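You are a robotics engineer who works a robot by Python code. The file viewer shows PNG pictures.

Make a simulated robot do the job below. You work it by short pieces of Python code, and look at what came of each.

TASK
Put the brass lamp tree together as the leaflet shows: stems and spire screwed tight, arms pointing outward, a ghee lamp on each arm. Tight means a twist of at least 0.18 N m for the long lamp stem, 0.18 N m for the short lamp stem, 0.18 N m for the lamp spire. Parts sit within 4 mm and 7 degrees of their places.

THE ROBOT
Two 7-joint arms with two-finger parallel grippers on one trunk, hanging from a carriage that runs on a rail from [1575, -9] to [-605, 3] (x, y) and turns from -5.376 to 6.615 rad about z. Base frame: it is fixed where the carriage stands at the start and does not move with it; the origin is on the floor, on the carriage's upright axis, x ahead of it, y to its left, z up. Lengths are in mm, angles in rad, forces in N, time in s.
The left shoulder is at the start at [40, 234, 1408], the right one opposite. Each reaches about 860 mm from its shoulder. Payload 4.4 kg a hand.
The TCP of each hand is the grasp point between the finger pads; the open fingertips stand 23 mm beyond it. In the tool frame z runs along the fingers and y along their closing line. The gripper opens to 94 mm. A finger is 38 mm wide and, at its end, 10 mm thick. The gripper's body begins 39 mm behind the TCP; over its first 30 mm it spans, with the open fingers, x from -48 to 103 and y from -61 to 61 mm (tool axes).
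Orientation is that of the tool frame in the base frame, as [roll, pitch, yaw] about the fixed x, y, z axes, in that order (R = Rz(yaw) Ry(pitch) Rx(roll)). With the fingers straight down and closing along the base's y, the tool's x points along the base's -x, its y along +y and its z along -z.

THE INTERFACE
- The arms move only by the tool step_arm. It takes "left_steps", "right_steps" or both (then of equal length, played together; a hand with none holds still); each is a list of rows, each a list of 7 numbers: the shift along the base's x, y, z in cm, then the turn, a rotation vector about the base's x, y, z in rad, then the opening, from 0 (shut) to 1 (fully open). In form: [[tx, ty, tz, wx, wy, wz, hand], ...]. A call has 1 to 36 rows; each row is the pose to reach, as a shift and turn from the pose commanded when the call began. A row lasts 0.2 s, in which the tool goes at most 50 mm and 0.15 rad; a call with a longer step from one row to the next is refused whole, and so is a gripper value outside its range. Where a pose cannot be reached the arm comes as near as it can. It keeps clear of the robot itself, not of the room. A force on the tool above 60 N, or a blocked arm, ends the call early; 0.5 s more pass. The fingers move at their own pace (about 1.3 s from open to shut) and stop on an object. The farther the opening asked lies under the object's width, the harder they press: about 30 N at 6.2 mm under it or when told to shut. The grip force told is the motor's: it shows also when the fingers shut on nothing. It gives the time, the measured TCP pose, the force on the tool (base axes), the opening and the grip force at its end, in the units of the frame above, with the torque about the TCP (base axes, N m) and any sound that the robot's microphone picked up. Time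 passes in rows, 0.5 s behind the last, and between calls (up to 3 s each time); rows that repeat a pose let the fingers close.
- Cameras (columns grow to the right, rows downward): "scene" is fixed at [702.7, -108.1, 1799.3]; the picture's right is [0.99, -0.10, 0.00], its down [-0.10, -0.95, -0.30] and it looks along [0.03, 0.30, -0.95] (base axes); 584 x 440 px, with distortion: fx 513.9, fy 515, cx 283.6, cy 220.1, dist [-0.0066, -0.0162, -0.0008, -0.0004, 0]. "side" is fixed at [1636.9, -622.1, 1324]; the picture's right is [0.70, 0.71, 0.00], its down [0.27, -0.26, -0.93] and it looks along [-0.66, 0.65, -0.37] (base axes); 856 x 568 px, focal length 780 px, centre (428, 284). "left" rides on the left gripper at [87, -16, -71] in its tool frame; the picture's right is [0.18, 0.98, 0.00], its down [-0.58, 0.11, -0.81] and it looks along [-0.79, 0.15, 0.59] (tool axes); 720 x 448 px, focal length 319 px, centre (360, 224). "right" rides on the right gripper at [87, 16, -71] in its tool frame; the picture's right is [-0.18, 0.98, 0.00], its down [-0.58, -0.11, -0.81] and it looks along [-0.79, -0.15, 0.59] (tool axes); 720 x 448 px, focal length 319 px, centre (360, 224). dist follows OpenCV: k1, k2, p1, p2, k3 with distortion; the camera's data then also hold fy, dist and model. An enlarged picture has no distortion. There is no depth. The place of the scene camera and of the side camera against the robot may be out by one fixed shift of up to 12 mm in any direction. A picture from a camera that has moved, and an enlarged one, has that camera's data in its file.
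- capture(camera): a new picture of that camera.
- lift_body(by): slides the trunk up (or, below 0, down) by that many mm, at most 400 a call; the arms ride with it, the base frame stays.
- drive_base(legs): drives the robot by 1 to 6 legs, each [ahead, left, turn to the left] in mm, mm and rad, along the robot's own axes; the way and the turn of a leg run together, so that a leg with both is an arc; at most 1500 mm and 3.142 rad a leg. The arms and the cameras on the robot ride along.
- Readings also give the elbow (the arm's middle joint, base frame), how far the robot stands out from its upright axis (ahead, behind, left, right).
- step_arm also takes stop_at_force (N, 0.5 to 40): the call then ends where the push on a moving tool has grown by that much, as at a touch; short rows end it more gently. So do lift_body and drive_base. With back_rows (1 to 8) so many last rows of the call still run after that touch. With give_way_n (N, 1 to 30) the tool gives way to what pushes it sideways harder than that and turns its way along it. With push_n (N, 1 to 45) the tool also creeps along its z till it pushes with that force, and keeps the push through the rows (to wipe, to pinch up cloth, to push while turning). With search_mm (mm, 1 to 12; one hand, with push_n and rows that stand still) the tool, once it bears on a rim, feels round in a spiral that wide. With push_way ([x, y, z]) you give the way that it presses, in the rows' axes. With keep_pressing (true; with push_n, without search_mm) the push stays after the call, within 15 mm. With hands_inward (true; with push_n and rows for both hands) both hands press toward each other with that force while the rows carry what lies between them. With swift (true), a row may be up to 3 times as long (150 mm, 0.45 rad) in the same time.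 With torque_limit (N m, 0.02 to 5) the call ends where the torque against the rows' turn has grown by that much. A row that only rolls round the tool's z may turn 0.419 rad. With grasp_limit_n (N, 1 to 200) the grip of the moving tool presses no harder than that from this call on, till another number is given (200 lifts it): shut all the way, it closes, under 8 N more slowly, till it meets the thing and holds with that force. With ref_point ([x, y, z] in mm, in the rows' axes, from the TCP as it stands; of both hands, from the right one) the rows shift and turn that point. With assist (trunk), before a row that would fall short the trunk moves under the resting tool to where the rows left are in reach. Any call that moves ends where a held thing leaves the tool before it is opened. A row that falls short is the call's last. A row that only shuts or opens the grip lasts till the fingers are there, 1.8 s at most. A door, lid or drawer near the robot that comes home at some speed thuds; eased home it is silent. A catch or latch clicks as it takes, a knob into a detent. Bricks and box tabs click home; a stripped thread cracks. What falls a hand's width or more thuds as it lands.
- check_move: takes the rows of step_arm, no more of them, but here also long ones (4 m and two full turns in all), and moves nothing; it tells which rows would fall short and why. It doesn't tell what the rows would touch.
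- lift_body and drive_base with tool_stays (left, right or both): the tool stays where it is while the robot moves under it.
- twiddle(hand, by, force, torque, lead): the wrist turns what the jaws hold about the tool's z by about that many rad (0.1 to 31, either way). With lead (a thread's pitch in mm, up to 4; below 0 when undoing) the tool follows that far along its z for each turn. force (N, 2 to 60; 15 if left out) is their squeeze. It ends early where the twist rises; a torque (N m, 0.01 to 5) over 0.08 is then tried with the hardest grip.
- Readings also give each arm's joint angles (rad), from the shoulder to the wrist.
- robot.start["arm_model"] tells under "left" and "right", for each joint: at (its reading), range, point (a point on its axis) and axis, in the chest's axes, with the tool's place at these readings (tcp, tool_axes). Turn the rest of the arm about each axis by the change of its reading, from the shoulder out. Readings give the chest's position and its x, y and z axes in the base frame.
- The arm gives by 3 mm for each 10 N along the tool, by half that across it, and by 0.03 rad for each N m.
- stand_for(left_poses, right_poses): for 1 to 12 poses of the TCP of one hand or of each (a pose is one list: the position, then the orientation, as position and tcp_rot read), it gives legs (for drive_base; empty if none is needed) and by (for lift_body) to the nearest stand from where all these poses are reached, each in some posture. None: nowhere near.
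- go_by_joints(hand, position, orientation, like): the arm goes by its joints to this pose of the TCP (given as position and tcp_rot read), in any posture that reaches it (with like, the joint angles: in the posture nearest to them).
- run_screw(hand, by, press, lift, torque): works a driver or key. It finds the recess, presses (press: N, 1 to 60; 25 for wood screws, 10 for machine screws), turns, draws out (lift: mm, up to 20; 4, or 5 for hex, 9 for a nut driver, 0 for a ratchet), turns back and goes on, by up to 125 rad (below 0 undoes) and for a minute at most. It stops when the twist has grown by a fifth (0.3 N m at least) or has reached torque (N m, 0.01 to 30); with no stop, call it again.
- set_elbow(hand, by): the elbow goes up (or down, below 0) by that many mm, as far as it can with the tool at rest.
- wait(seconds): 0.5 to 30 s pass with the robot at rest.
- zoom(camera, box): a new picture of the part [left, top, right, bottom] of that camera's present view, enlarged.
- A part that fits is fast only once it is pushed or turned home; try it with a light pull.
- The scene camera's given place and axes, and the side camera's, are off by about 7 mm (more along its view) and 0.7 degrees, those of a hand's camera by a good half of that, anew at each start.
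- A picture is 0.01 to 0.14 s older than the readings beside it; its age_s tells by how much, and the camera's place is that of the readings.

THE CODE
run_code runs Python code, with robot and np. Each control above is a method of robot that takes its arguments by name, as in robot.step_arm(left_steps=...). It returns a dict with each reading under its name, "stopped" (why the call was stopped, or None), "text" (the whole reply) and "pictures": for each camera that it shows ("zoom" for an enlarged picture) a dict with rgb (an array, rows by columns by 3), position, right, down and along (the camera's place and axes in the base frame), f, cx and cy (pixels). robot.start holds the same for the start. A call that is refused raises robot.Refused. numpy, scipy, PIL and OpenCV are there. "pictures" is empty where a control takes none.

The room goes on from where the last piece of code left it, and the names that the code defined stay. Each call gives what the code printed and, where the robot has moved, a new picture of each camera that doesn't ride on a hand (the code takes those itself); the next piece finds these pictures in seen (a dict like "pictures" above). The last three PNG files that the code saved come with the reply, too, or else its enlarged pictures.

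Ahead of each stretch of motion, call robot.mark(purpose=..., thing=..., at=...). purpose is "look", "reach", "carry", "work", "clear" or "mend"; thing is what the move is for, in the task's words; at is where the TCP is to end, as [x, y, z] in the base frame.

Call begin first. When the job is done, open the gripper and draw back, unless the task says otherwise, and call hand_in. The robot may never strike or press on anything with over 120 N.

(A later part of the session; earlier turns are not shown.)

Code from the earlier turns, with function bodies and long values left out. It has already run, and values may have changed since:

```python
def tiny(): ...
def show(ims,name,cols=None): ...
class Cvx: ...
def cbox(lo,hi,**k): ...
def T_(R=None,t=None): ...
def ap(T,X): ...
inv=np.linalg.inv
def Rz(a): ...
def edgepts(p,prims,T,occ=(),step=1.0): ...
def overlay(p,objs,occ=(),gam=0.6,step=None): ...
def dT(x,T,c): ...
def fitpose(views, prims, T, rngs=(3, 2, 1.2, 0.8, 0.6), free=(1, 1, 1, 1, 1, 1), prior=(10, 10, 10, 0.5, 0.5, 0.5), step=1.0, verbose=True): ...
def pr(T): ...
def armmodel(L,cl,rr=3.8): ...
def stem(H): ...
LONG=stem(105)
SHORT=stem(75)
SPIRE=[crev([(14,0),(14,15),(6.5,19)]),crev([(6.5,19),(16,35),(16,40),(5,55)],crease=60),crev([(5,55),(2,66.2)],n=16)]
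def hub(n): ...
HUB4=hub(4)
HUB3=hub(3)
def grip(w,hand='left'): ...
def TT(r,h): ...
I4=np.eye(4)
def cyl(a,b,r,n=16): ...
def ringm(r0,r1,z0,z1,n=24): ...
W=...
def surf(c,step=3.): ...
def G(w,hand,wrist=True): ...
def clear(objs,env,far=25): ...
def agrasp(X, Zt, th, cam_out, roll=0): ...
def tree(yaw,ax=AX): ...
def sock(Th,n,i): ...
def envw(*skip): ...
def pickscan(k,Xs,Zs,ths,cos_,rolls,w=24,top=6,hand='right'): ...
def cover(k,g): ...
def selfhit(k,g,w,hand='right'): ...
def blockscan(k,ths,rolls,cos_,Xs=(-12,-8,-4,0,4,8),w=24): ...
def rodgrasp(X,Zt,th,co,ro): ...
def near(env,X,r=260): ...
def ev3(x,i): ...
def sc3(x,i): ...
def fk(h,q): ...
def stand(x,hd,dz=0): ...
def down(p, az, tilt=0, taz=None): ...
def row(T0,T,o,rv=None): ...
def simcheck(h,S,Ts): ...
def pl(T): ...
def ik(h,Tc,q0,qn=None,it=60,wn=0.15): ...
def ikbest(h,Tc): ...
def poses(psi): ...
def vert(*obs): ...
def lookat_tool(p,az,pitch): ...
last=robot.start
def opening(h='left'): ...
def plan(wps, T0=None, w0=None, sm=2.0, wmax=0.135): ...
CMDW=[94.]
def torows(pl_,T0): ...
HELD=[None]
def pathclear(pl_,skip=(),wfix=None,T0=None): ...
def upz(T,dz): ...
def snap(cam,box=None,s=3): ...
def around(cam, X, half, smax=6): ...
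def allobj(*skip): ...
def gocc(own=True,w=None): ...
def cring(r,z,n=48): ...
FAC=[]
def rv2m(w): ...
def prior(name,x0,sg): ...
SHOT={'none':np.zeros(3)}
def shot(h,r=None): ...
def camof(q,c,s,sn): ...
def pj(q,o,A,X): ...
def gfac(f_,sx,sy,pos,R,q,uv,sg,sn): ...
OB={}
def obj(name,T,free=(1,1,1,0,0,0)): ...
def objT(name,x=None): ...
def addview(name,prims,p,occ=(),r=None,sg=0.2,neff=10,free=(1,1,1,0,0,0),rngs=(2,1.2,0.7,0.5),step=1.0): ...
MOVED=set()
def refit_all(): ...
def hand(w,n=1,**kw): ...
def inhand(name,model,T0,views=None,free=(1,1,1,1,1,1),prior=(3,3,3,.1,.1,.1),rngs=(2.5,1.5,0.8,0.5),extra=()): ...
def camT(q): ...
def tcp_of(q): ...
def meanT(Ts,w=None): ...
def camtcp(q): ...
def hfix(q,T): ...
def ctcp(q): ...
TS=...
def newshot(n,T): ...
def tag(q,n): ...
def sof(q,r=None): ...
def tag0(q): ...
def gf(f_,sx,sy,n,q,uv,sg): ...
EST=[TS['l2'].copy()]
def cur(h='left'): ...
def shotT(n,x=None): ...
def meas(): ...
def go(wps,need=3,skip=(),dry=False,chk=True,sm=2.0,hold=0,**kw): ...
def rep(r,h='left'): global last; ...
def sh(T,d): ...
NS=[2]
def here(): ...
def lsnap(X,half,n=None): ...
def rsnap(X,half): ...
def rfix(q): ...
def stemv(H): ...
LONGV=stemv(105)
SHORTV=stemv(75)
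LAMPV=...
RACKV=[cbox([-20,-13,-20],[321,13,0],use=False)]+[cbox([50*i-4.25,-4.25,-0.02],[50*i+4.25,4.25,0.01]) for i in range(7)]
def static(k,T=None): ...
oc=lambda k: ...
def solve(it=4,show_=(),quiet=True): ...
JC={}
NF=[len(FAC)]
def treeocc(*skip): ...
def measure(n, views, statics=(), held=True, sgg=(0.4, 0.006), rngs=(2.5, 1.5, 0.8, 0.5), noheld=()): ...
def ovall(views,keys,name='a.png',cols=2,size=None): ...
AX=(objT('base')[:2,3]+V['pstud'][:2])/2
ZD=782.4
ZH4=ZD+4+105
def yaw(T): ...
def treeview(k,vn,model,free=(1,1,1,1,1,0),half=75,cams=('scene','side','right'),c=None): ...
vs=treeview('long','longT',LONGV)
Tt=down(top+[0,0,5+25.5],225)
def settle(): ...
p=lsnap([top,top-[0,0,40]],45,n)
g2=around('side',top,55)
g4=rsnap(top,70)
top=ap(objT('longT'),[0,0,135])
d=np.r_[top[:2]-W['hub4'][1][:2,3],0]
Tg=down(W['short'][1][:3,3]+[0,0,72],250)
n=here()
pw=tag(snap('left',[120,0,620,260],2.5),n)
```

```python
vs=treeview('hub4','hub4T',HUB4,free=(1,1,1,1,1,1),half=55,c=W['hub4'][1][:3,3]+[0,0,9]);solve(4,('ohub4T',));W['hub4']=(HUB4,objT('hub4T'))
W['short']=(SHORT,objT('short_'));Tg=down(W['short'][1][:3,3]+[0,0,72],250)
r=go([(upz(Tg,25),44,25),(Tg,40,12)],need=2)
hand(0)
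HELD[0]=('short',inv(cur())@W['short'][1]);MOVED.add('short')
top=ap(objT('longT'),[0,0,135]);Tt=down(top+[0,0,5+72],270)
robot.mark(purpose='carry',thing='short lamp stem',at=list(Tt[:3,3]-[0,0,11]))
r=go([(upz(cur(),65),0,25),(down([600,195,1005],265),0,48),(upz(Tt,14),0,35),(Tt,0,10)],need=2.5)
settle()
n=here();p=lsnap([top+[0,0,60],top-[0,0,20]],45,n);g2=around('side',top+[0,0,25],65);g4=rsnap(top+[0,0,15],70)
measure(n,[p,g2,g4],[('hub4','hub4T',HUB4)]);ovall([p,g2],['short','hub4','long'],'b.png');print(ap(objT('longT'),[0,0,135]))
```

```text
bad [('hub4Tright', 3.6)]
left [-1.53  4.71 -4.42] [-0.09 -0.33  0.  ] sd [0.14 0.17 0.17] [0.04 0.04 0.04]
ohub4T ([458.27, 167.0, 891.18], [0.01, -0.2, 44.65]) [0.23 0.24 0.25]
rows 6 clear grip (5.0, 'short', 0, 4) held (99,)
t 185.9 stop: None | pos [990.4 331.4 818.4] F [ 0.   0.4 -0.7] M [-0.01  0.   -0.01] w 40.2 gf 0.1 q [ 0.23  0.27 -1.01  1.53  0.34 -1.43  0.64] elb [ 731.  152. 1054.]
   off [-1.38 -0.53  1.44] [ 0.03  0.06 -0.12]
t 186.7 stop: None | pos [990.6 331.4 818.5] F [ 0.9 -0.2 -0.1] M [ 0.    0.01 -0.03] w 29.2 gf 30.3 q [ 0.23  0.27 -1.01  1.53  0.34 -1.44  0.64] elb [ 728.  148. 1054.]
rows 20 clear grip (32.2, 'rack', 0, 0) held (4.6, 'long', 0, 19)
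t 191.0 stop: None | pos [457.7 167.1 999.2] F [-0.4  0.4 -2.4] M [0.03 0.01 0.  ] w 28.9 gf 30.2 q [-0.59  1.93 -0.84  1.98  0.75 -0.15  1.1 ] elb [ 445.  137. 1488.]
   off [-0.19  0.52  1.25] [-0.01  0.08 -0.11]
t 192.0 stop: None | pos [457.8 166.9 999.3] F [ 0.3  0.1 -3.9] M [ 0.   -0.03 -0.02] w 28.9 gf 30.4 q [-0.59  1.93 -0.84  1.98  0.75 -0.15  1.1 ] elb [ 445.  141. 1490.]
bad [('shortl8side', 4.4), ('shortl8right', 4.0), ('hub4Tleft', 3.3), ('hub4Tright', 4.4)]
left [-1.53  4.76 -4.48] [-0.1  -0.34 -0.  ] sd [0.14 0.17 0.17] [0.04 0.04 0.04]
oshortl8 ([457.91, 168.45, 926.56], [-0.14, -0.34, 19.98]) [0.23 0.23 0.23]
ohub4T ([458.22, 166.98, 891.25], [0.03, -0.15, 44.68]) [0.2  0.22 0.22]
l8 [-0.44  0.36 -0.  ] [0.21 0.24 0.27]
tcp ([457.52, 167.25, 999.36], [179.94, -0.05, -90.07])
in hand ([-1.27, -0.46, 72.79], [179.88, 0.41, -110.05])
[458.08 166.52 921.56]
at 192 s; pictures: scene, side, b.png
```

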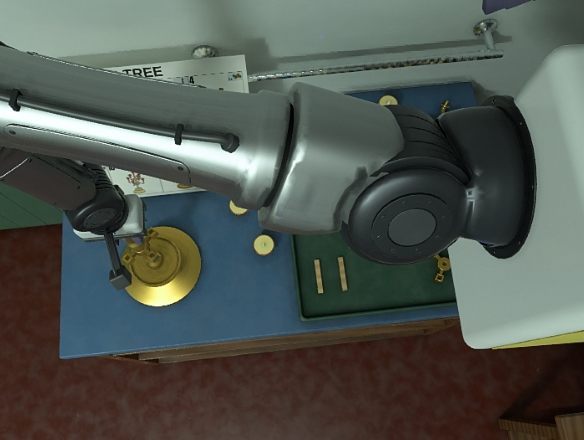

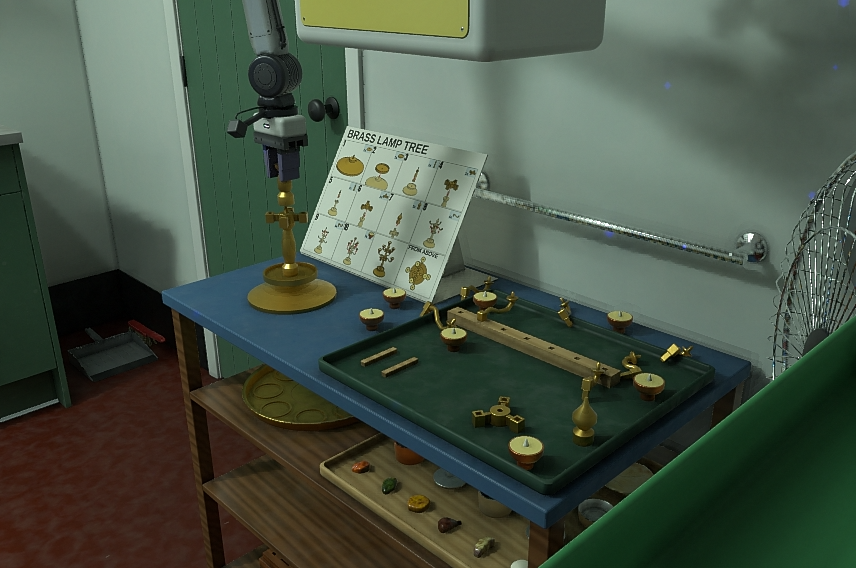

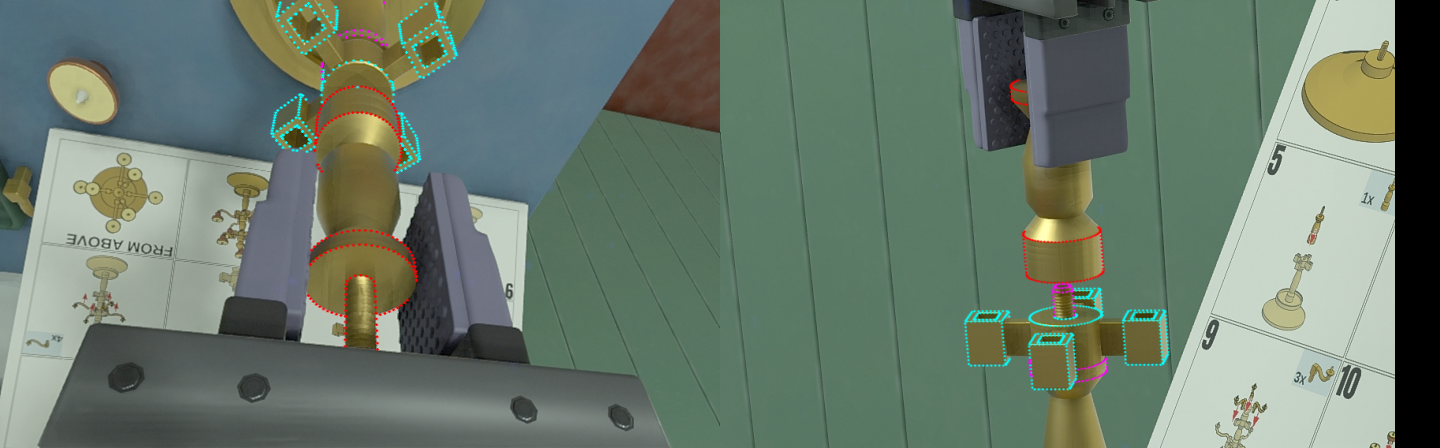

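```python
top=ap(objT('longT'),[0,0,135]);d=np.r_[top[:2]-W['short'][1][:2,3],0]
r=go([(sh(cur(),d+[0,0,-3]),0,2.5),(sh(cur(),d+[0,0,-17]),0,1.5)],need=None,sm=1,stop_at_force=6)
print('foot',W['short'][1][:3,3]);assert W['short'][1][2,3]<917.5
robot.mark(purpose='work',thing='short lamp stem',at=[*top[:2],cur()[2,3]-6])
hand(38);Ts=W['short'][1];HELD[0]=None
r=go([(down([*top[:2],cur()[2,3]-0.8],270),38,2)],need=None,sm=1,chk=False)
settle()
n=here();p=lsnap([top+[0,0,60],top-[0,0,20]],45,n);g2=around('side',top+[0,0,25],65);g4=rsnap(top+[0,0,15],70)
W['short']=(SHORT,T_(None,[*top[:2],Ts[2,3]]));obj('short1',W['short'][1],(1,1,1,1,1,0))
measure(n,[p,g2,g4],[('hub4','hub4T',HUB4),('short','short1',SHORTV)],held=False);ovall([p,g2],['short','hub4'],'b.png');print('collar',ap(objT('short1'),[0,0,72]),top)
```

```text
rows 12 clear grip (99,) held (99,)
t 194.4 stop: stopped in row 9 (left hand): the force on the tool changed by as much as was asked; the commanded pose now lies on the row's line, as far along as the tool got | pos [458.  165.6 986.7] F [-0.3  0.6 -3. ] M [-0.04 -0.02  0.  ] w 28.9 gf 30.1 q [-0.61  1.89 -0.82  1.96  0.75 -0.17  1.08] elb [ 440.  131. 1474.]
   >> stopped in row 9 (left hand): the force on the tool changed by as much as was asked; the commanded pose now lies on the row's line, as far along as the tool got
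   off [ 0.6  -0.    5.69] [-0.02  0.05 -0.09]
   estimate reset
foot [458.62 166.5  915.26]
t 195.2 stop: None | pos [458.  165.6 986.7] F [-0.8 -0.1 -0.4] M [-0.02  0.02  0.  ] w 38.0 gf 0.0 q [-0.61  1.89 -0.82  1.96  0.75 -0.17  1.08] elb [ 442.  133. 1473.]
rows 2 clear grip (99,) held (99,)
t 196.1 stop: None | pos [457.2 165.7 985.8] F [1.1 0.2 1. ] M [0.   0.02 0.01] w 38.0 gf 0.1 q [-0.62  1.89 -0.81  1.95  0.76 -0.17  1.08] elb [ 440.  132. 1475.]
   off [-0.63 -1.21 -0.87] [-0.09  0.22  0.27]
t 197.1 stop: None | pos [457.3 165.6 985.7] F [0.9 0.8 0.2] M [-0.03 -0.02 -0.02] w 38.0 gf 0.1 q [-0.62  1.89 -0.81  1.95  0.76 -0.17  1.08] elb [ 440.  132. 1475.]
bad [('hub4Tright', 3.7), ('short1side', 3.4)]
left [-1.52  4.76 -4.48] [-0.11 -0.34 -0.  ] sd [0.14 0.17 0.16] [0.04 0.04 0.04]
ohub4T ([458.25, 167.01, 891.24], [0.06, -0.17, 44.64]) [0.19 0.2  0.21]
oshort1 ([458.01, 166.57, 914.69], [-0.09, -0.13, 0.0]) [0.22 0.22 0.22]
l9 [-0.2  -0.29  0.06] [0.19 0.24 0.29]
tcp ([457.53, 165.39, 986.71], [179.86, -0.07, -89.82])
collar [457.84 166.68 986.69] [458.08 166.52 921.56]
at 197 s; pictures: scene, side, b.png
```

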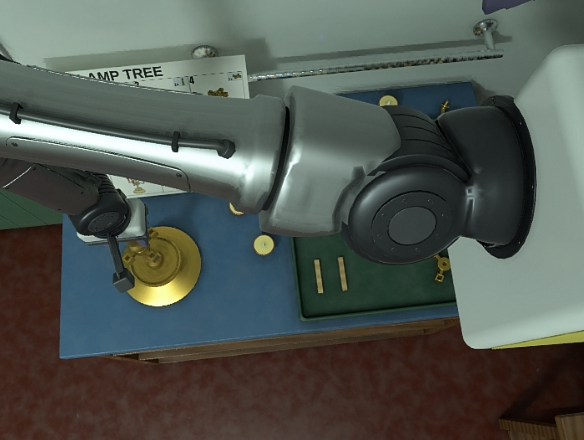

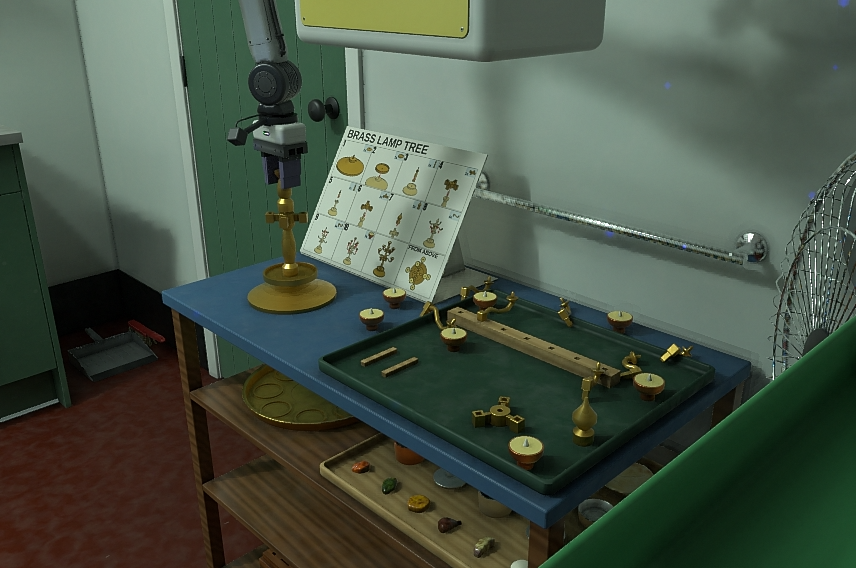

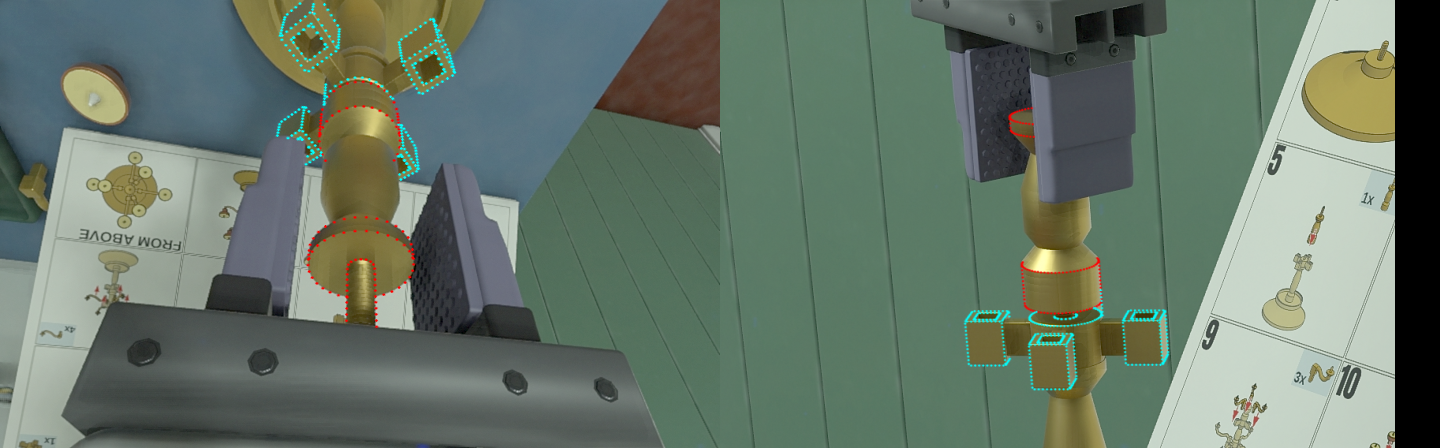

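```python
def tw(by,force=20):
    r=robot.twiddle(hand='left',by=by,force=force,torque=0.28,lead=1.25);rep(r);EST[0]=meanT([TT(r,'left'),meas()]);CMDW[0]=opening();print('az',yaw(cur()));return r
r=tw(31)
g2=around('side',top+[0,0,15],65)
T=fitpose([(g2,gocc(False)+[W['hub4']])],SHORTV,T_(None,[*top[:2],911]),free=(0,0,1,0,0,0),rngs=(4,3,2,1,0.5));print(pr(T))
Th=fitpose([(g2,gocc(False)+[(SHORT,T)])],HUB4,W['hub4'][1],free=(1,1,0,0,0,1),prior=(1,1,1,.1,.1,.1));print(pr(Th))
show([overlay(g2,[(SHORTV,T),(HUB4,Th)],gocc(False))],'a.png')
```

```text
t 260.6 stop: None | pos [457.  167.9 982.4] F [-0.3  0.3 -0.3] M [ 0.02  0.02 -0.02] w 45.3 gf 0.0 q [-1.17  2.15 -0.6   1.94 -1.07 -0.29 -2.28] elb [ 484.  242. 1463.]
   >> fingers rolled: 21.118 | strokes: 7
az -41.457180180038065
  fit n [365] med [0.19] sd [0.   0.   0.06] [0. 0. 0.]
([458.08, 166.52, 910.4], [0.0, 0.0, 0.0])
  fit n [647] med [0.16] sd [0.14 0.11 0.  ] [0.   0.   0.11]
([457.99, 167.24, 891.24], [0.06, -0.17, 44.61])
at 261 s; pictures: scene, side, a.png
```

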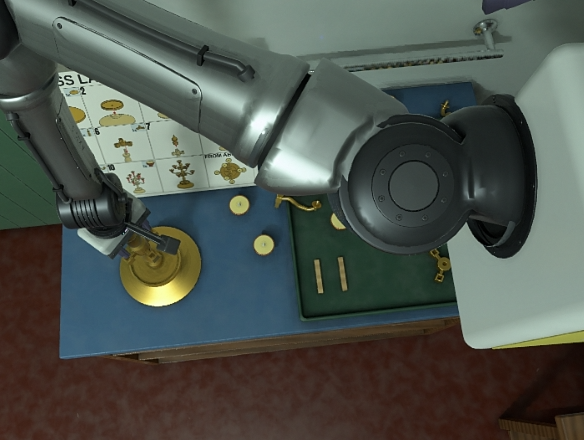

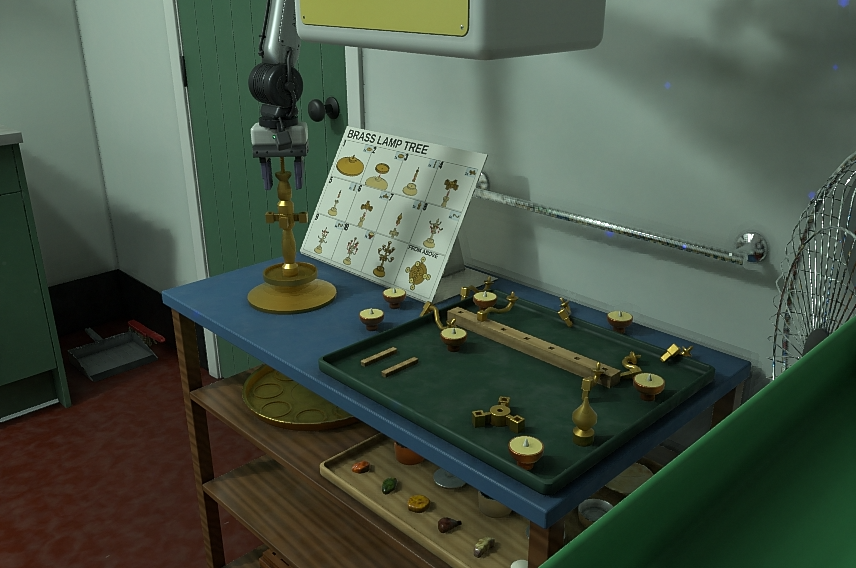

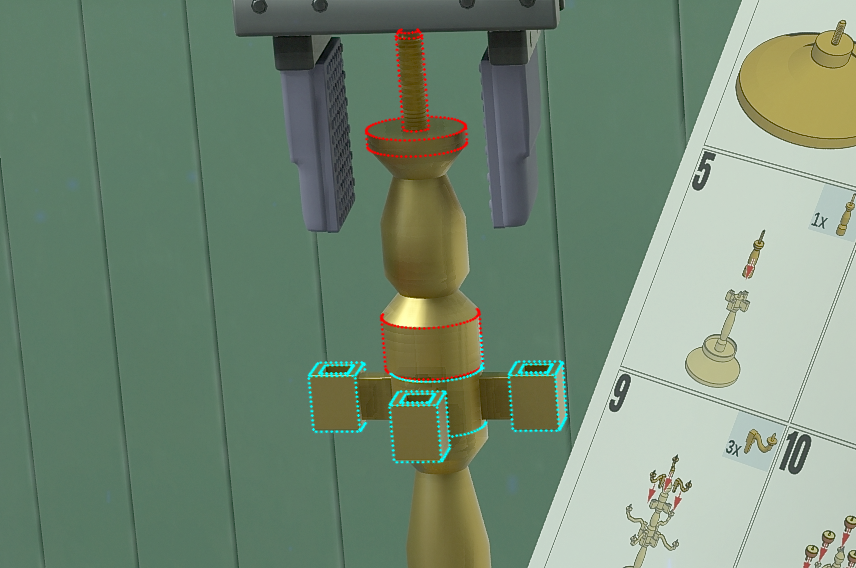

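```python
r=tw(14)
g2=around('side',top+[0,0,15],65)
T=fitpose([(g2,gocc(False)+[W['hub4']])],SHORTV,T_(None,[*top[:2],910]),free=(0,0,1,0,0,0),rngs=(3,2,1,0.5));print(pr(T))
Th=fitpose([(g2,gocc(False)+[(SHORT,T)])],HUB4,W['hub4'][1],free=(1,1,0,0,0,1),prior=(1,1,1,.3,.3,.3),rngs=(4,3,2,1,0.6));print(pr(Th))
show([overlay(g2,[(SHORTV,T),(HUB4,Th)],gocc(False))],'a.png')
```

```text
t 293.0 stop: the twist at the wrist rose to the torque asked for | pos [457.2 167.8 981.9] F [0.5 0.2 0.1] M [ 0.    0.   -0.02] w 44.6 gf 0.0 q [-0.79  1.92 -0.7   1.94  0.39 -0.13 -0.9 ] elb [ 446.  154. 1469.]
   >> fingers rolled: 3.962 | strokes: 4 | stopped: the twist at the wrist rose to the torque asked for
az 132.68769139722804
  fit n [374] med [0.22] sd [0.   0.   0.06] [0. 0. 0.]
([458.08, 166.52, 909.6], [0.0, 0.0, 0.0])
  fit n [638] med [0.16] sd [0.15 0.12 0.  ] [0.   0.   0.11]
([458.25, 167.01, 891.24], [0.06, -0.17, 43.75])
at 293 s; pictures: scene, side, a.png
```

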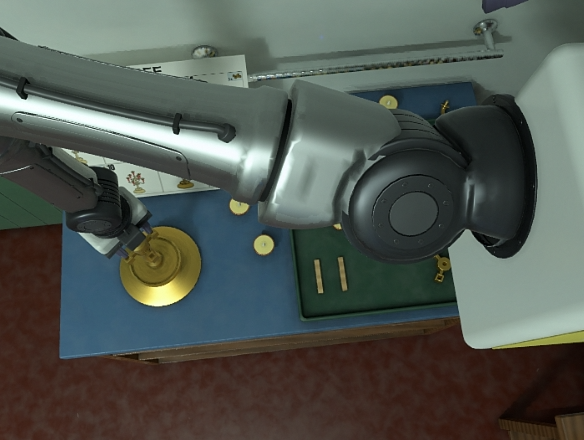

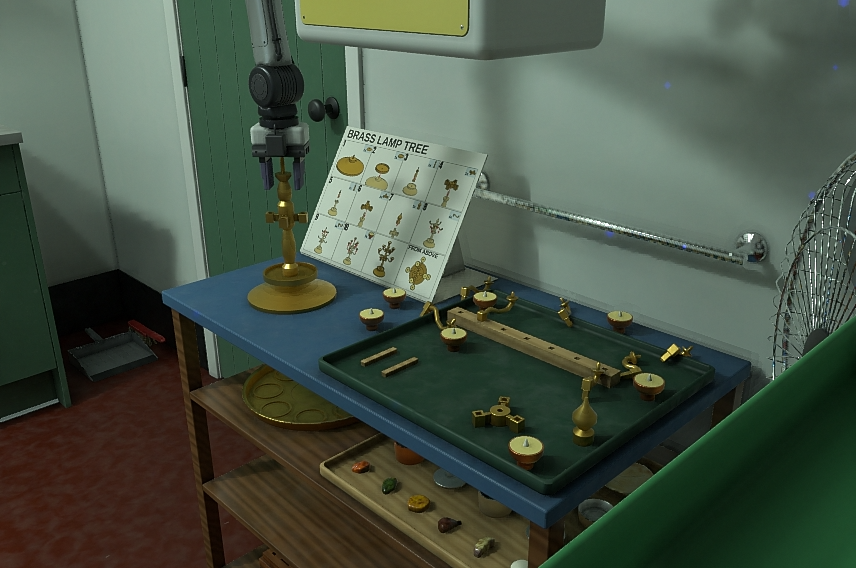

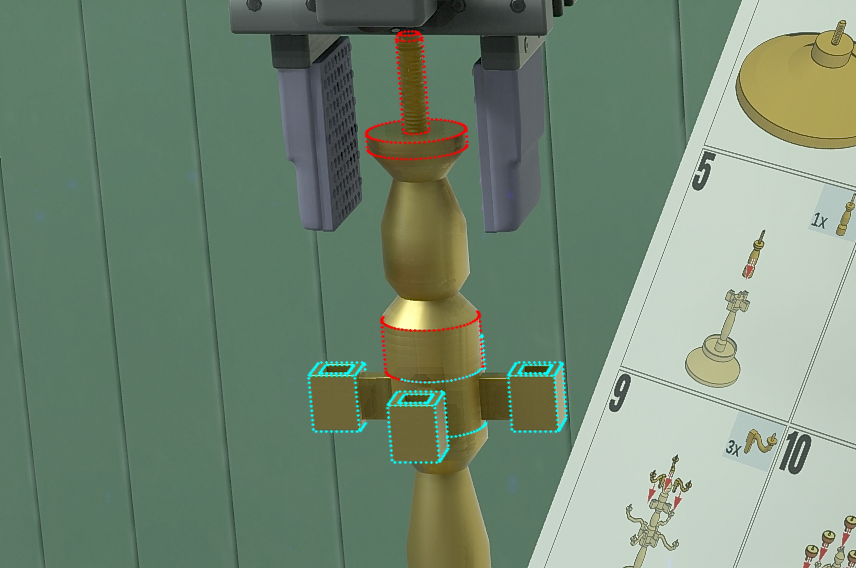

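```python
W['short']=(SHORT,T_(None,[*top[:2],909.4]));W['hub4']=(HUB4,Th);W['hub3']=(HUB3,objT('hub3_'))
def g3(): 
    a=yaw(W['hub3'][1])+120;return down(W['hub3'][1][:3,3]+[9.4*np.cos(np.radians(a)),9.4*np.sin(np.radians(a)),25.5],a+90)
Tg=g3()
robot.mark(purpose='reach',thing='three-socket hub',at=list(Tg[:3,3]))
r=go([(upz(cur(),75),50,30),(down([620,150,1055],160),60,48),(sh(Tg,[-40,5,95]),76,48),(upz(Tg,45),76,25)],need=1.5)
settle();n=here();pw=tag(snap('left',[120,0,620,260],2.5),n)
vs=treeview('short','shortT',SHORTV,c=W['short'][1][:3,3]+[0,0,45]);vs2=treeview('hub4','hub4U',HUB4,free=(1,1,1,1,1,1),half=55,c=W['hub4'][1][:3,3]+[0,0,9])
measure(n,[pw],[('hub3','hub3_',HUB3)],held=False)
W['short']=(SHORT,objT('shortT'));W['hub4']=(HUB4,objT('hub4U'));print(pr(W['short'][1]),pr(W['hub4'][1]),ap(W['short'][1],[0,0,105]))
ovall([pw,vs[0]],['hub3','spire','short','hub4'])
```

```text
rows 20 clear grip (7.4, 'short', 4, 0) held (99,)
left hand would fall short: row 8, 9, 10, 11, 12 (row 8: joint 4 at its end (1 is at the shoulder); short by 12.0 mm and 0.035 rad; another posture of the arm reaches the last pose; with assist the robot looks for a place from which the rows are in reach)
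Traceback (most recent call last):
  File "code70", line 7, in <module>
    r=go([(upz(cur(),75),50,30),(down([620,150,1055],160),60,48),(sh(Tg,[-40,5,95]),76,48),(upz(Tg,45),76,25)],need=1.5)
  File "code54", line 12, in go
    if not dry: raise RuntimeError('reach')
                ^^^^^^^^^^^^^^^^^^^^^^^^^^^
RuntimeError: reach
at 293 s; pictures: scene, side
```

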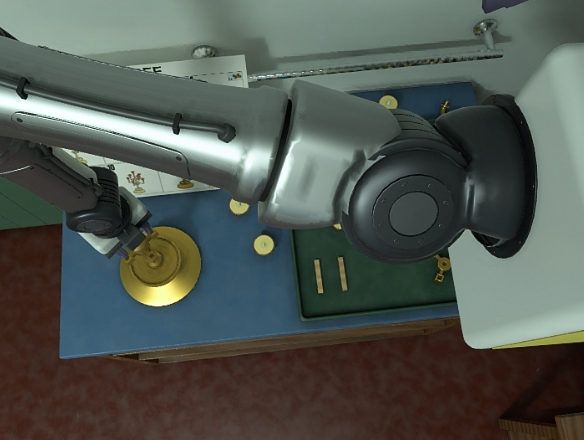

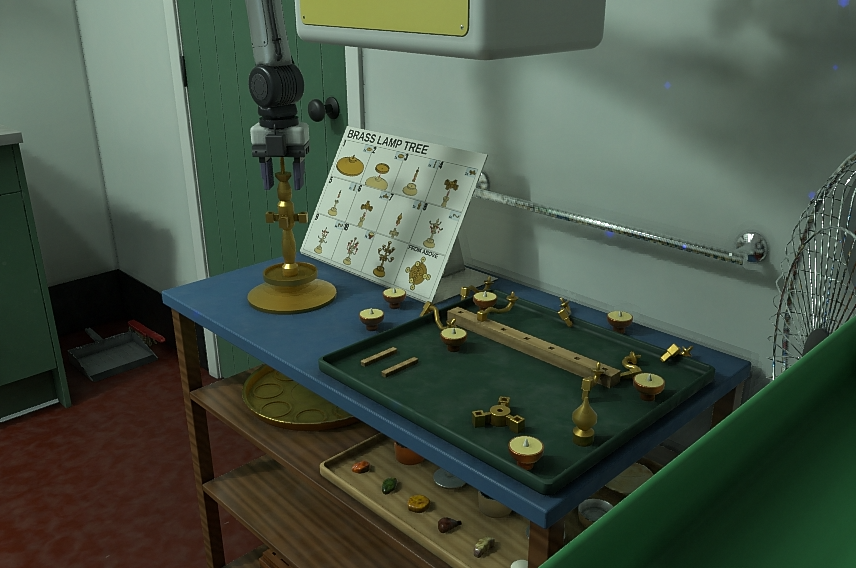

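```python
r=go([(upz(cur(),72),50,30),(down([545,185,1045],145),55,45),(down([740,200,930],180),70,48),(sh(Tg,[-40,15,80]),76,48),(upz(Tg,45),76,25)],need=1.5)
settle();n=here();pw=tag(snap('left',[120,0,620,260],2.5),n)
vs=treeview('short','shortT',SHORTV,c=W['short'][1][:3,3]+[0,0,45]);vs2=treeview('hub4','hub4U',HUB4,free=(1,1,1,1,1,1),half=55,c=W['hub4'][1][:3,3]+[0,0,9])
measure(n,[pw],[('hub3','hub3_',HUB3)],held=False)
W['short']=(SHORT,objT('shortT'));W['hub4']=(HUB4,objT('hub4U'));print(pr(W['short'][1]),pr(W['hub4'][1]),ap(W['short'][1],[0,0,105]))
ovall([pw,vs[0]],['hub3','spire','short','hub4'])
```

```text
rows 20 clear grip (7.4, 'short', 4, 0) held (99,)
t 297.6 stop: None | pos [1040.4  105.7  815.6] F [-0.2  0.1  0. ] M [-0.01  0.04  0.  ] w 75.9 gf 0.1 q [-0.37  0.11 -0.89  1.75 -0.22 -1.43 -0.11] elb [ 777.  -72. 1051.]
   off [ 1.53 -0.74  0.43] [-0.17 -0.13 -0.26]
t 298.6 stop: None | pos [1040.3  105.7  815.6] F [ 0.3  0.9 -0.4] M [0.02 0.   0.03] w 75.9 gf 0.0 q [-0.37  0.11 -0.89  1.75 -0.22 -1.43 -0.11] elb [ 777.  -72. 1051.]
bad [('shortTscene', 3.4), ('shortTside', 6.4), ('shortTright', 7.0), ('hub4Uscene', 4.4), ('hub4Uside', 7.0), ('hub4Uright', 9.4)]
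left [-1.54  4.76 -4.49] [-0.1  -0.34  0.01] sd [0.13 0.17 0.16] [0.04 0.04 0.04]
ohub3_ ([1043.72, 98.32, 745.55], [0.0, -0.0, -0.28]) [0.21 0.24 0.23]
l10 [ 0.01 -0.53 -0.17] [0.25 0.25 0.32]
tcp ([1039.99, 105.37, 816.1], [-179.85, 0.01, -150.49])
([458.32, 166.3, 909.89], [0.03, 0.11, 0.0]) ([459.06, 166.8, 891.16], [-0.76, -1.8, 43.26]) [ 458.53  166.25 1014.89]
at 299 s; pictures: scene, side, a.png
```

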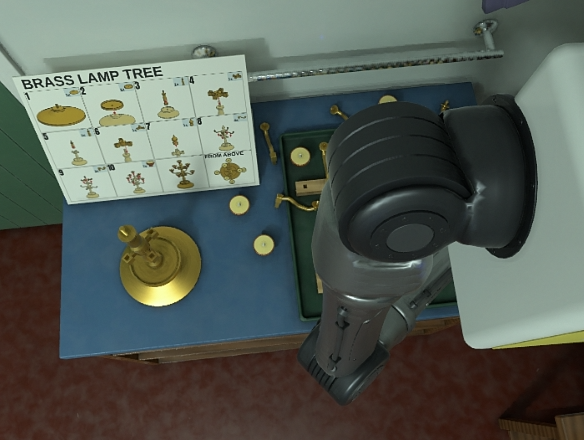

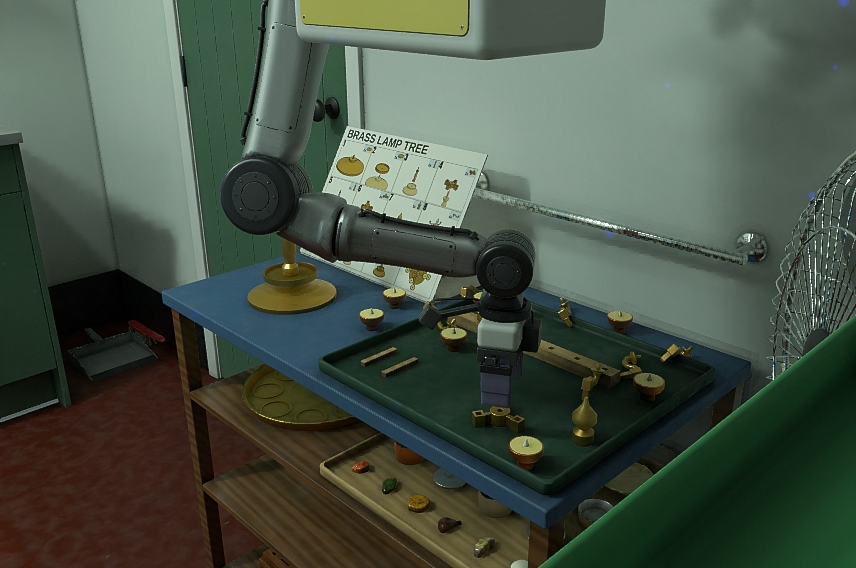

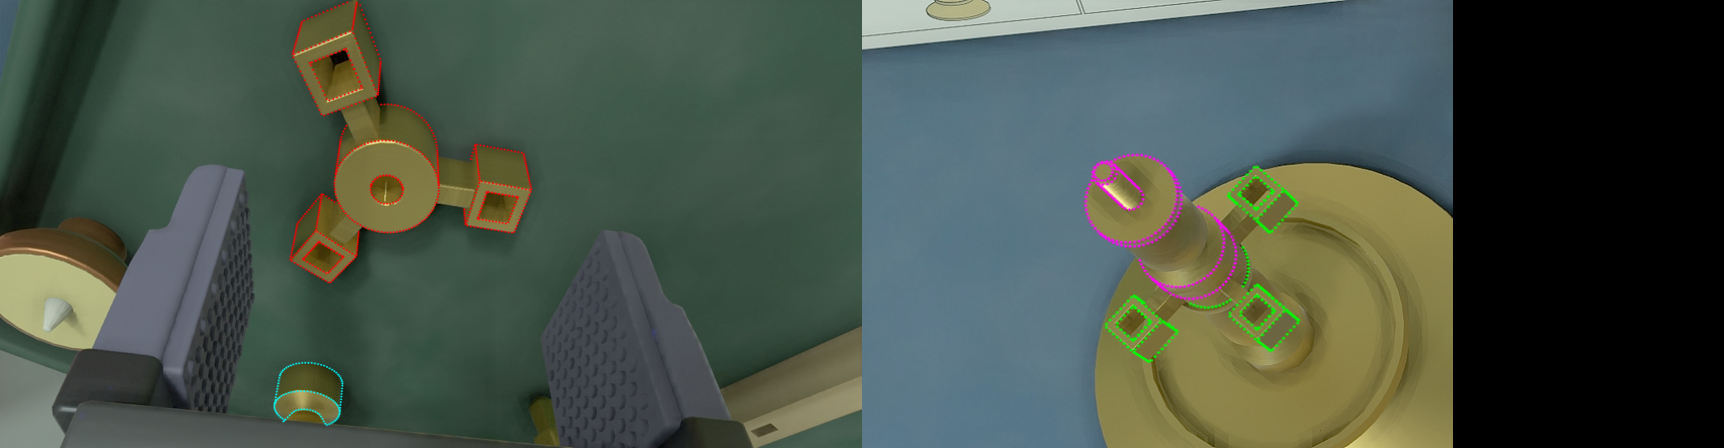

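```python
def dropf(*labs,since=0):
    for k,fa in enumerate(FAC):
        if k>=since and fa[3] in labs: FAC[k]=(fa[0],lambda *x:np.zeros(1),None,'dropped');JC.pop(k,None)
dropf('shortTside','hub4Uside');NF[0]-=8;solve(5,('oshortT','ohub4U'))
def armocc():
    Sx=T_(np.array(last['chest axes']).T,last['chest position']);_,pts,_=fk('left',last['left_joint angles']);s,e,w_=ap(Sx,pts[[1,3,5]])
    u=(e-s)/np.linalg.norm(e-s);v=(w_-e)/np.linalg.norm(w_-e)
    return [([cyl(s-60*u,e+65*u,72,10),cyl(e-65*v,w_+30*v,56,10),Cvx(ap(Sx,cbox([-100,-165,-160],[115,165,300]).V))],I4)]
def gocc(own=True,w=None):
    g=G(opening() if w is None else w,'left');return [(g[:9],cur())] if own else [(g,cur())]+armocc()
def treeview(k,vn,model,free=(1,1,1,1,1,0),half=75,cams=('scene','side','right'),c=None):
    c=W[k][1][:3,3]+[0,0,60] if c is None else c
    vs=[rsnap(c,half) if cm=='right' else around(cm,c,half) for cm in cams]
    if vn not in OB: obj(vn,W[k][1],free)
    oc=[v for n_,v in W.items() if n_!=k and np.linalg.norm(v[1][:2,3]-W[k][1][:2,3])<200]+gocc(False)
    for q in vs:
        if len(edgepts(q,model,W[k][1],oc)[0])>60: addview(vn,model,q,oc,free=free,rngs=(2.5,1.5,0.8,0.5))
        else: print('hidden',q['cam'])
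    return vs
EST[0]=shotT(n);W['short']=(SHORT,objT('shortT'));W['hub4']=(HUB4,objT('hub4U'));W['hub3']=(HUB3,objT('hub3_'));Tg=g3()
r=go([(upz(Tg,20),74,20),(Tg,70,12)],need=2)
hand(0)
HELD[0]=('hub3',inv(cur())@W['hub3'][1]);MOVED.add('hub3')
p=lsnap(W['hub3'][1][:3,3]+[0,0,9],45);T=inhand('hub3',HUB3,W['hub3'][1],[(p,gocc())],free=(1,1,1,1,1,1),prior=(1.5,1.5,.7,.01,.01,.05))
top=ap(objT('shortT'),[0,0,105]);psi3=yaw(W['hub4'][1])-90+0.4;print(psi3)
Tt=T_(Rz(np.radians(psi3)),top+[0,0,5])@inv(HELD[0][1])
robot.mark(purpose='carry',thing='three-socket hub',at=list(Tt[:3,3]-[0,0,35]))
r=go([(upz(cur(),60),0,30),(down([740,200,930],190),0,48),(down([540,190,1058],170),0,48),(upz(Tt,12),0,30),(Tt,0,10)],need=2.5)
settle()
n=here();p=lsnap([top,top-[0,0,40]],45,n);g2=around('side',top-[0,0,35],85);g4=rsnap(top-[0,0,40],90)
measure(n,[p,g2,g4],[('short','shortT',SHORTV),('hub4','hub4U',HUB4)]);ovall([p,g2],['hub3','short','hub4'],'b.png');print(ap(objT('shortT'),[0,0,105]))
```

```text
bad [('shortTscene', 3.5), ('shortTright', 3.5), ('hub4Uscene', 3.9), ('hub4Uright', 4.5)]
left [-1.54  4.74 -4.49] [-0.1  -0.34  0.01] sd [0.13 0.17 0.16] [0.04 0.04 0.04]
oshortT ([458.26, 165.89, 910.36], [-0.11, 0.27, -0.0]) [0.27 0.25 0.3 ]
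ohub4U ([458.89, 166.26, 892.12], [-0.18, -0.14, 43.69]) [0.25 0.25 0.33]
rows 5 clear grip (2.6, 'tray', 0, 4) held (99,)
t 299.9 stop: None | pos [1037.4  106.5  770.1] F [ 0.7 -0.9  0.4] M [0.03 0.   0.02] w 70.6 gf 0.0 q [-0.34  0.1  -0.88  1.58 -0.21 -1.3  -0.08] elb [ 784.  -61. 1049.]
   off [-1.63  0.14 -0.71] [0.   0.1  0.07]
t 301.2 stop: None | pos [1037.8  106.3  770.3] F [ 0.1 -0.6 -0.2] M [ 0.01 -0.04 -0.02] w 57.2 gf 30.0 q [-0.34  0.1  -0.88  1.58 -0.21 -1.3  -0.09] elb [ 784.  -61. 1049.]
  fit n [669] med [0.1] sd [0.13 0.09 0.17] [0.2  0.16 0.11]
in hand ([-1.81, -9.47, 24.9], [-179.86, 0.17, -148.05]) world ([1044.81, 99.21, 745.9], [0.14, -0.14, -2.2])
-45.906999135335234
rows 20 clear grip (6.2, 'tray', 0, 0) held (5.0, 'short', 0, 19)
t 306.1 stop: None | pos [ 457.2  176.6 1043.9] F [-0.8  0.7 -2. ] M [ 0.07  0.   -0.02] w 57.2 gf 29.9 q [-0.57  2.08 -0.9   2.05  0.45 -0.08 -0.34] elb [ 465.  162. 1536.]
   off [-1.85 -0.13 -0.04] [0.22 0.13 0.34]
t 307.1 stop: None | pos [ 457.5  176.8 1043.9] F [ 0.4  0.1 -2.2] M [ 0.01  0.02 -0.02] w 57.2 gf 30.0 q [-0.57  2.08 -0.9   2.05  0.45 -0.08 -0.34] elb [ 465.  162. 1536.]
bad [('hub3l11side', 3.3), ('hub3l11right', 3.5), ('shortTside', 5.2), ('shortTright', 3.4), ('hub4Uside', 5.3), ('hub4Uright', 4.6)]
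left [-1.53  4.78 -4.47] [-0.1  -0.33  0.01] sd [0.13 0.16 0.15] [0.04 0.04 0.03]
ohub3l11 ([457.71, 166.45, 1020.57], [0.01, 0.39, -45.5]) [0.22 0.2  0.21]
oshortT ([458.14, 165.93, 909.95], [-0.09, 0.21, -0.0]) [0.21 0.2  0.21]
ohub4U ([458.68, 166.31, 891.56], [-0.1, -0.13, 43.73]) [0.19 0.2  0.23]
l11 [0.16 0.2  0.2 ] [0.23 0.21 0.25]
tcp ([458.5, 175.9, 1045.45], [179.89, -0.33, 166.27])
in hand ([-1.62, -9.41, 24.85], [-179.91, -0.06, -148.23])
[ 458.52  166.1  1014.95]
at 307 s; pictures: scene, side, b.png
```

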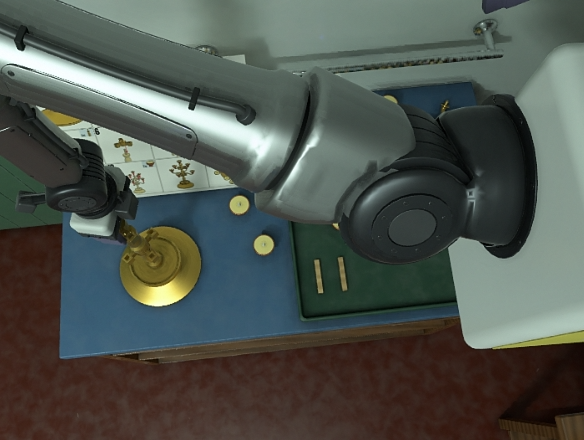

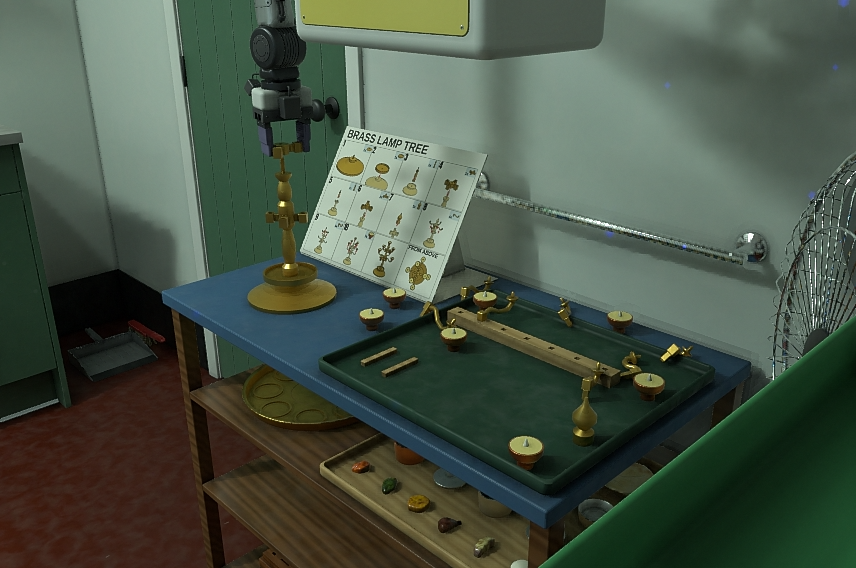

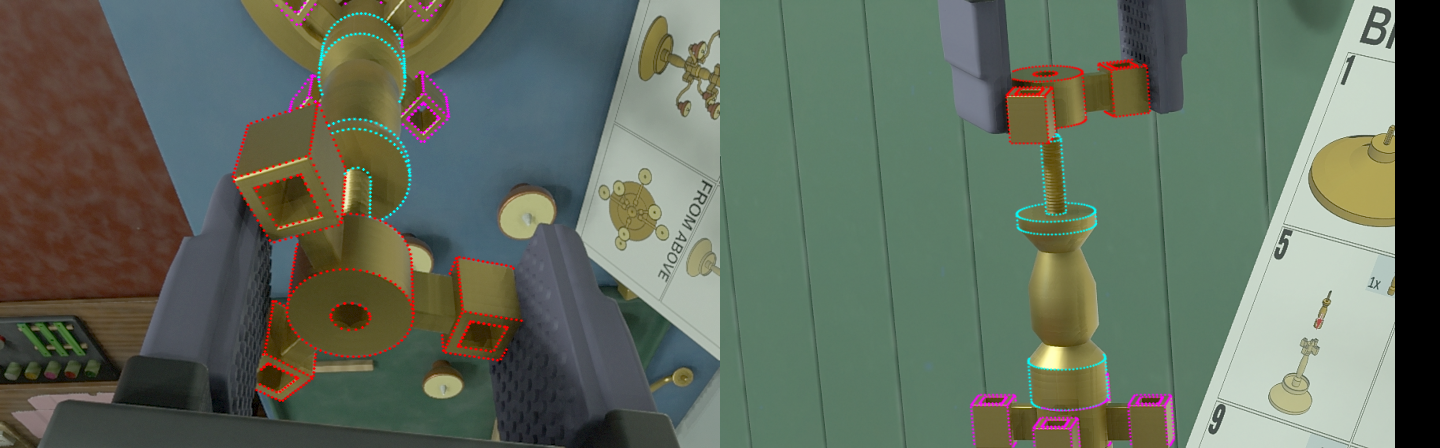

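```python
def rsnap(X,half):
    nr='r%d'%NS[0]
    if nr not in TS or nr=='r1':
        TS[nr]=shotT('r1');prior(nr,np.zeros(6),[0.5]*3+[0.001]*3);SHOT[nr]=TS[nr][:3,3].copy()
    return tag(around('right',X,half),nr)
dropf('shortTright','hub4Uright','hub3l11right')
g4=rsnap(top-[0,0,40],90)
for k,vn,m in(('hub3','hub3l11',HUB3),('short','shortT',SHORTV),('hub4','hub4U',HUB4)): addview(vn,m,g4,gocc(False)+treeocc(k))
NF[0]-=16;solve(4,('oshortT','ohub4U','ohub3l11','olongT',g4['shot']));print(ap(objT('shortT'),[0,0,105]));tiny()
```

```text
bad [('shortTside', 4.4), ('shortTright', 3.3), ('hub4Uright', 3.7)]
left [-1.56  4.74 -4.49] [-0.11 -0.36  0.01] sd [0.13 0.16 0.15] [0.04 0.04 0.03]
oshortT ([457.82, 166.39, 909.58], [-0.06, 0.17, -0.0]) [0.22 0.22 0.22]
ohub4U ([458.28, 166.78, 891.2], [-0.01, -0.11, 43.72]) [0.21 0.21 0.23]
ohub3l11 ([457.37, 166.81, 1020.31], [0.03, 0.41, -45.54]) [0.23 0.21 0.21]
olongT ([457.76, 166.42, 786.55], [-0.01, 0.14, -0.0]) [0.21 0.22 0.21]
r11 [0.08 0.14 0.07] [0.45 0.42 0.43]
[ 458.14  166.51 1014.58]
at 307 s; pictures: t.png
```

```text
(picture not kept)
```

```python
EST[0]=shotT(n);W['hub3']=(HUB3,objT('hub3l11'));HELD[0]=('hub3',inv(cur())@W['hub3'][1]);W['short']=(SHORT,objT('shortT'));W['hub4']=(HUB4,objT('hub4U'))
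top=ap(objT('shortT'),[0,0,105]);T1=T_(Rz(np.radians(yaw(W['hub4'][1])-90+0.4)),[*top[:2],W['hub3'][1][2,3]])@inv(HELD[0][1])
r=go([(upz(T1,-3),0,2.5),(upz(T1,-9),0,2),(upz(T1,-30),0,4.5),(upz(T1,-37.5),0,1.5)],need=None,sm=1,stop_at_force=6)
print(pr(W['hub3'][1]))
assert W['hub3'][1][2,3]<986
robot.mark(purpose='clear',thing='three-socket hub',at=list(cur()[:3,3]+[0,0,50]))
hand(74);HELD[0]=None;W['hub3']=(HUB3,T_(Rz(np.radians(yaw(W['hub3'][1]))),[*top[:2],984.5]))
W['spire']=(SPIRE,objT('spire_'));Tg=down(W['spire'][1][:3,3]+[0,0,37],215)
robot.mark(purpose='reach',thing='lamp spire',at=list(Tg[:3,3]))
r=go([(upz(cur(),48),74,25),(down([550,190,1050],172),70,45),(down([760,205,925],195),60,48),(sh(Tg,[-50,10,85]),52,48),(upz(Tg,62),52,25)],need=1.5)
settle();n=here();pw=tag(snap('left',[120,0,620,260],2.5),n)
measure(n,[pw],[('spire','spire_',SPIRE)],held=False)
ovall([pw],['spire','L1','L2'],cols=1)
```

```text
rows 15 clear grip (99,) held (99,)
t 310.7 stop: stopped in row 15 (left hand): the force on the tool changed by as much as was asked; the commanded pose now lies on the row's line, as far along as the tool got | pos [ 459.   176.9 1008.4] F [0.1 0.  0.2] M [0.   0.01 0.  ] w 57.2 gf 29.8 q [-0.71  2.   -0.77  1.99  0.45 -0.1  -0.35] elb [ 456.  161. 1496.]
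   >> stopped in row 15 (left hand): the force on the tool changed by as much as was asked; the commanded pose now lies on the row's line, as far along as the tool got
   off [ 0.35 -0.02  1.41] [-0.12 -0.12 -0.08]
   estimate reset
([458.53, 166.43, 984.23], [0.0, -0.17, -45.96])
t 311.5 stop: None | pos [ 459.   176.9 1008.3] F [-0.8  0.   0.2] M [-0.04  0.02 -0.01] w 74.2 gf 0.1 q [-0.71  2.   -0.77  1.99  0.45 -0.1  -0.35] elb [ 452.  163. 1497.]
rows 21 clear grip (5.1, 'hub3', 3, 0) held (99,)
t 316.5 stop: None | pos [1154.1  140.6  844.1] F [-0.2  0.3 -0.7] M [-0.01  0.02 -0.01] w 52.6 gf 0.0 q [-0.22 -0.13 -0.99  1.55 -0.26 -1.54  0.06] elb [ 873.  -21. 1043.]
   off [ 1.47  0.58 -0.18] [-0.03  0.06 -0.09]
t 317.5 stop: None | pos [1153.7  140.4  844.2] F [-0.1  0.5  0.6] M [-0.01 -0.01  0.01] w 52.6 gf 0.0 q [-0.22 -0.13 -0.99  1.55 -0.25 -1.54  0.06] elb [ 873.  -21. 1043.]
bad []
left [-1.58  4.75 -4.48] [-0.11 -0.36  0.01] sd [0.13 0.16 0.15] [0.04 0.04 0.03]
ospire_ ([1152.97, 139.85, 745.47], [0.0, -0.0, -0.0]) [0.21 0.26 0.27]
l12 [ 0.18 -0.41 -0.03] [0.24 0.27 0.36]
tcp ([1153.79, 139.91, 844.56], [-179.95, -0.0, -145.08])
at 317 s; pictures: scene, side, a.png
```

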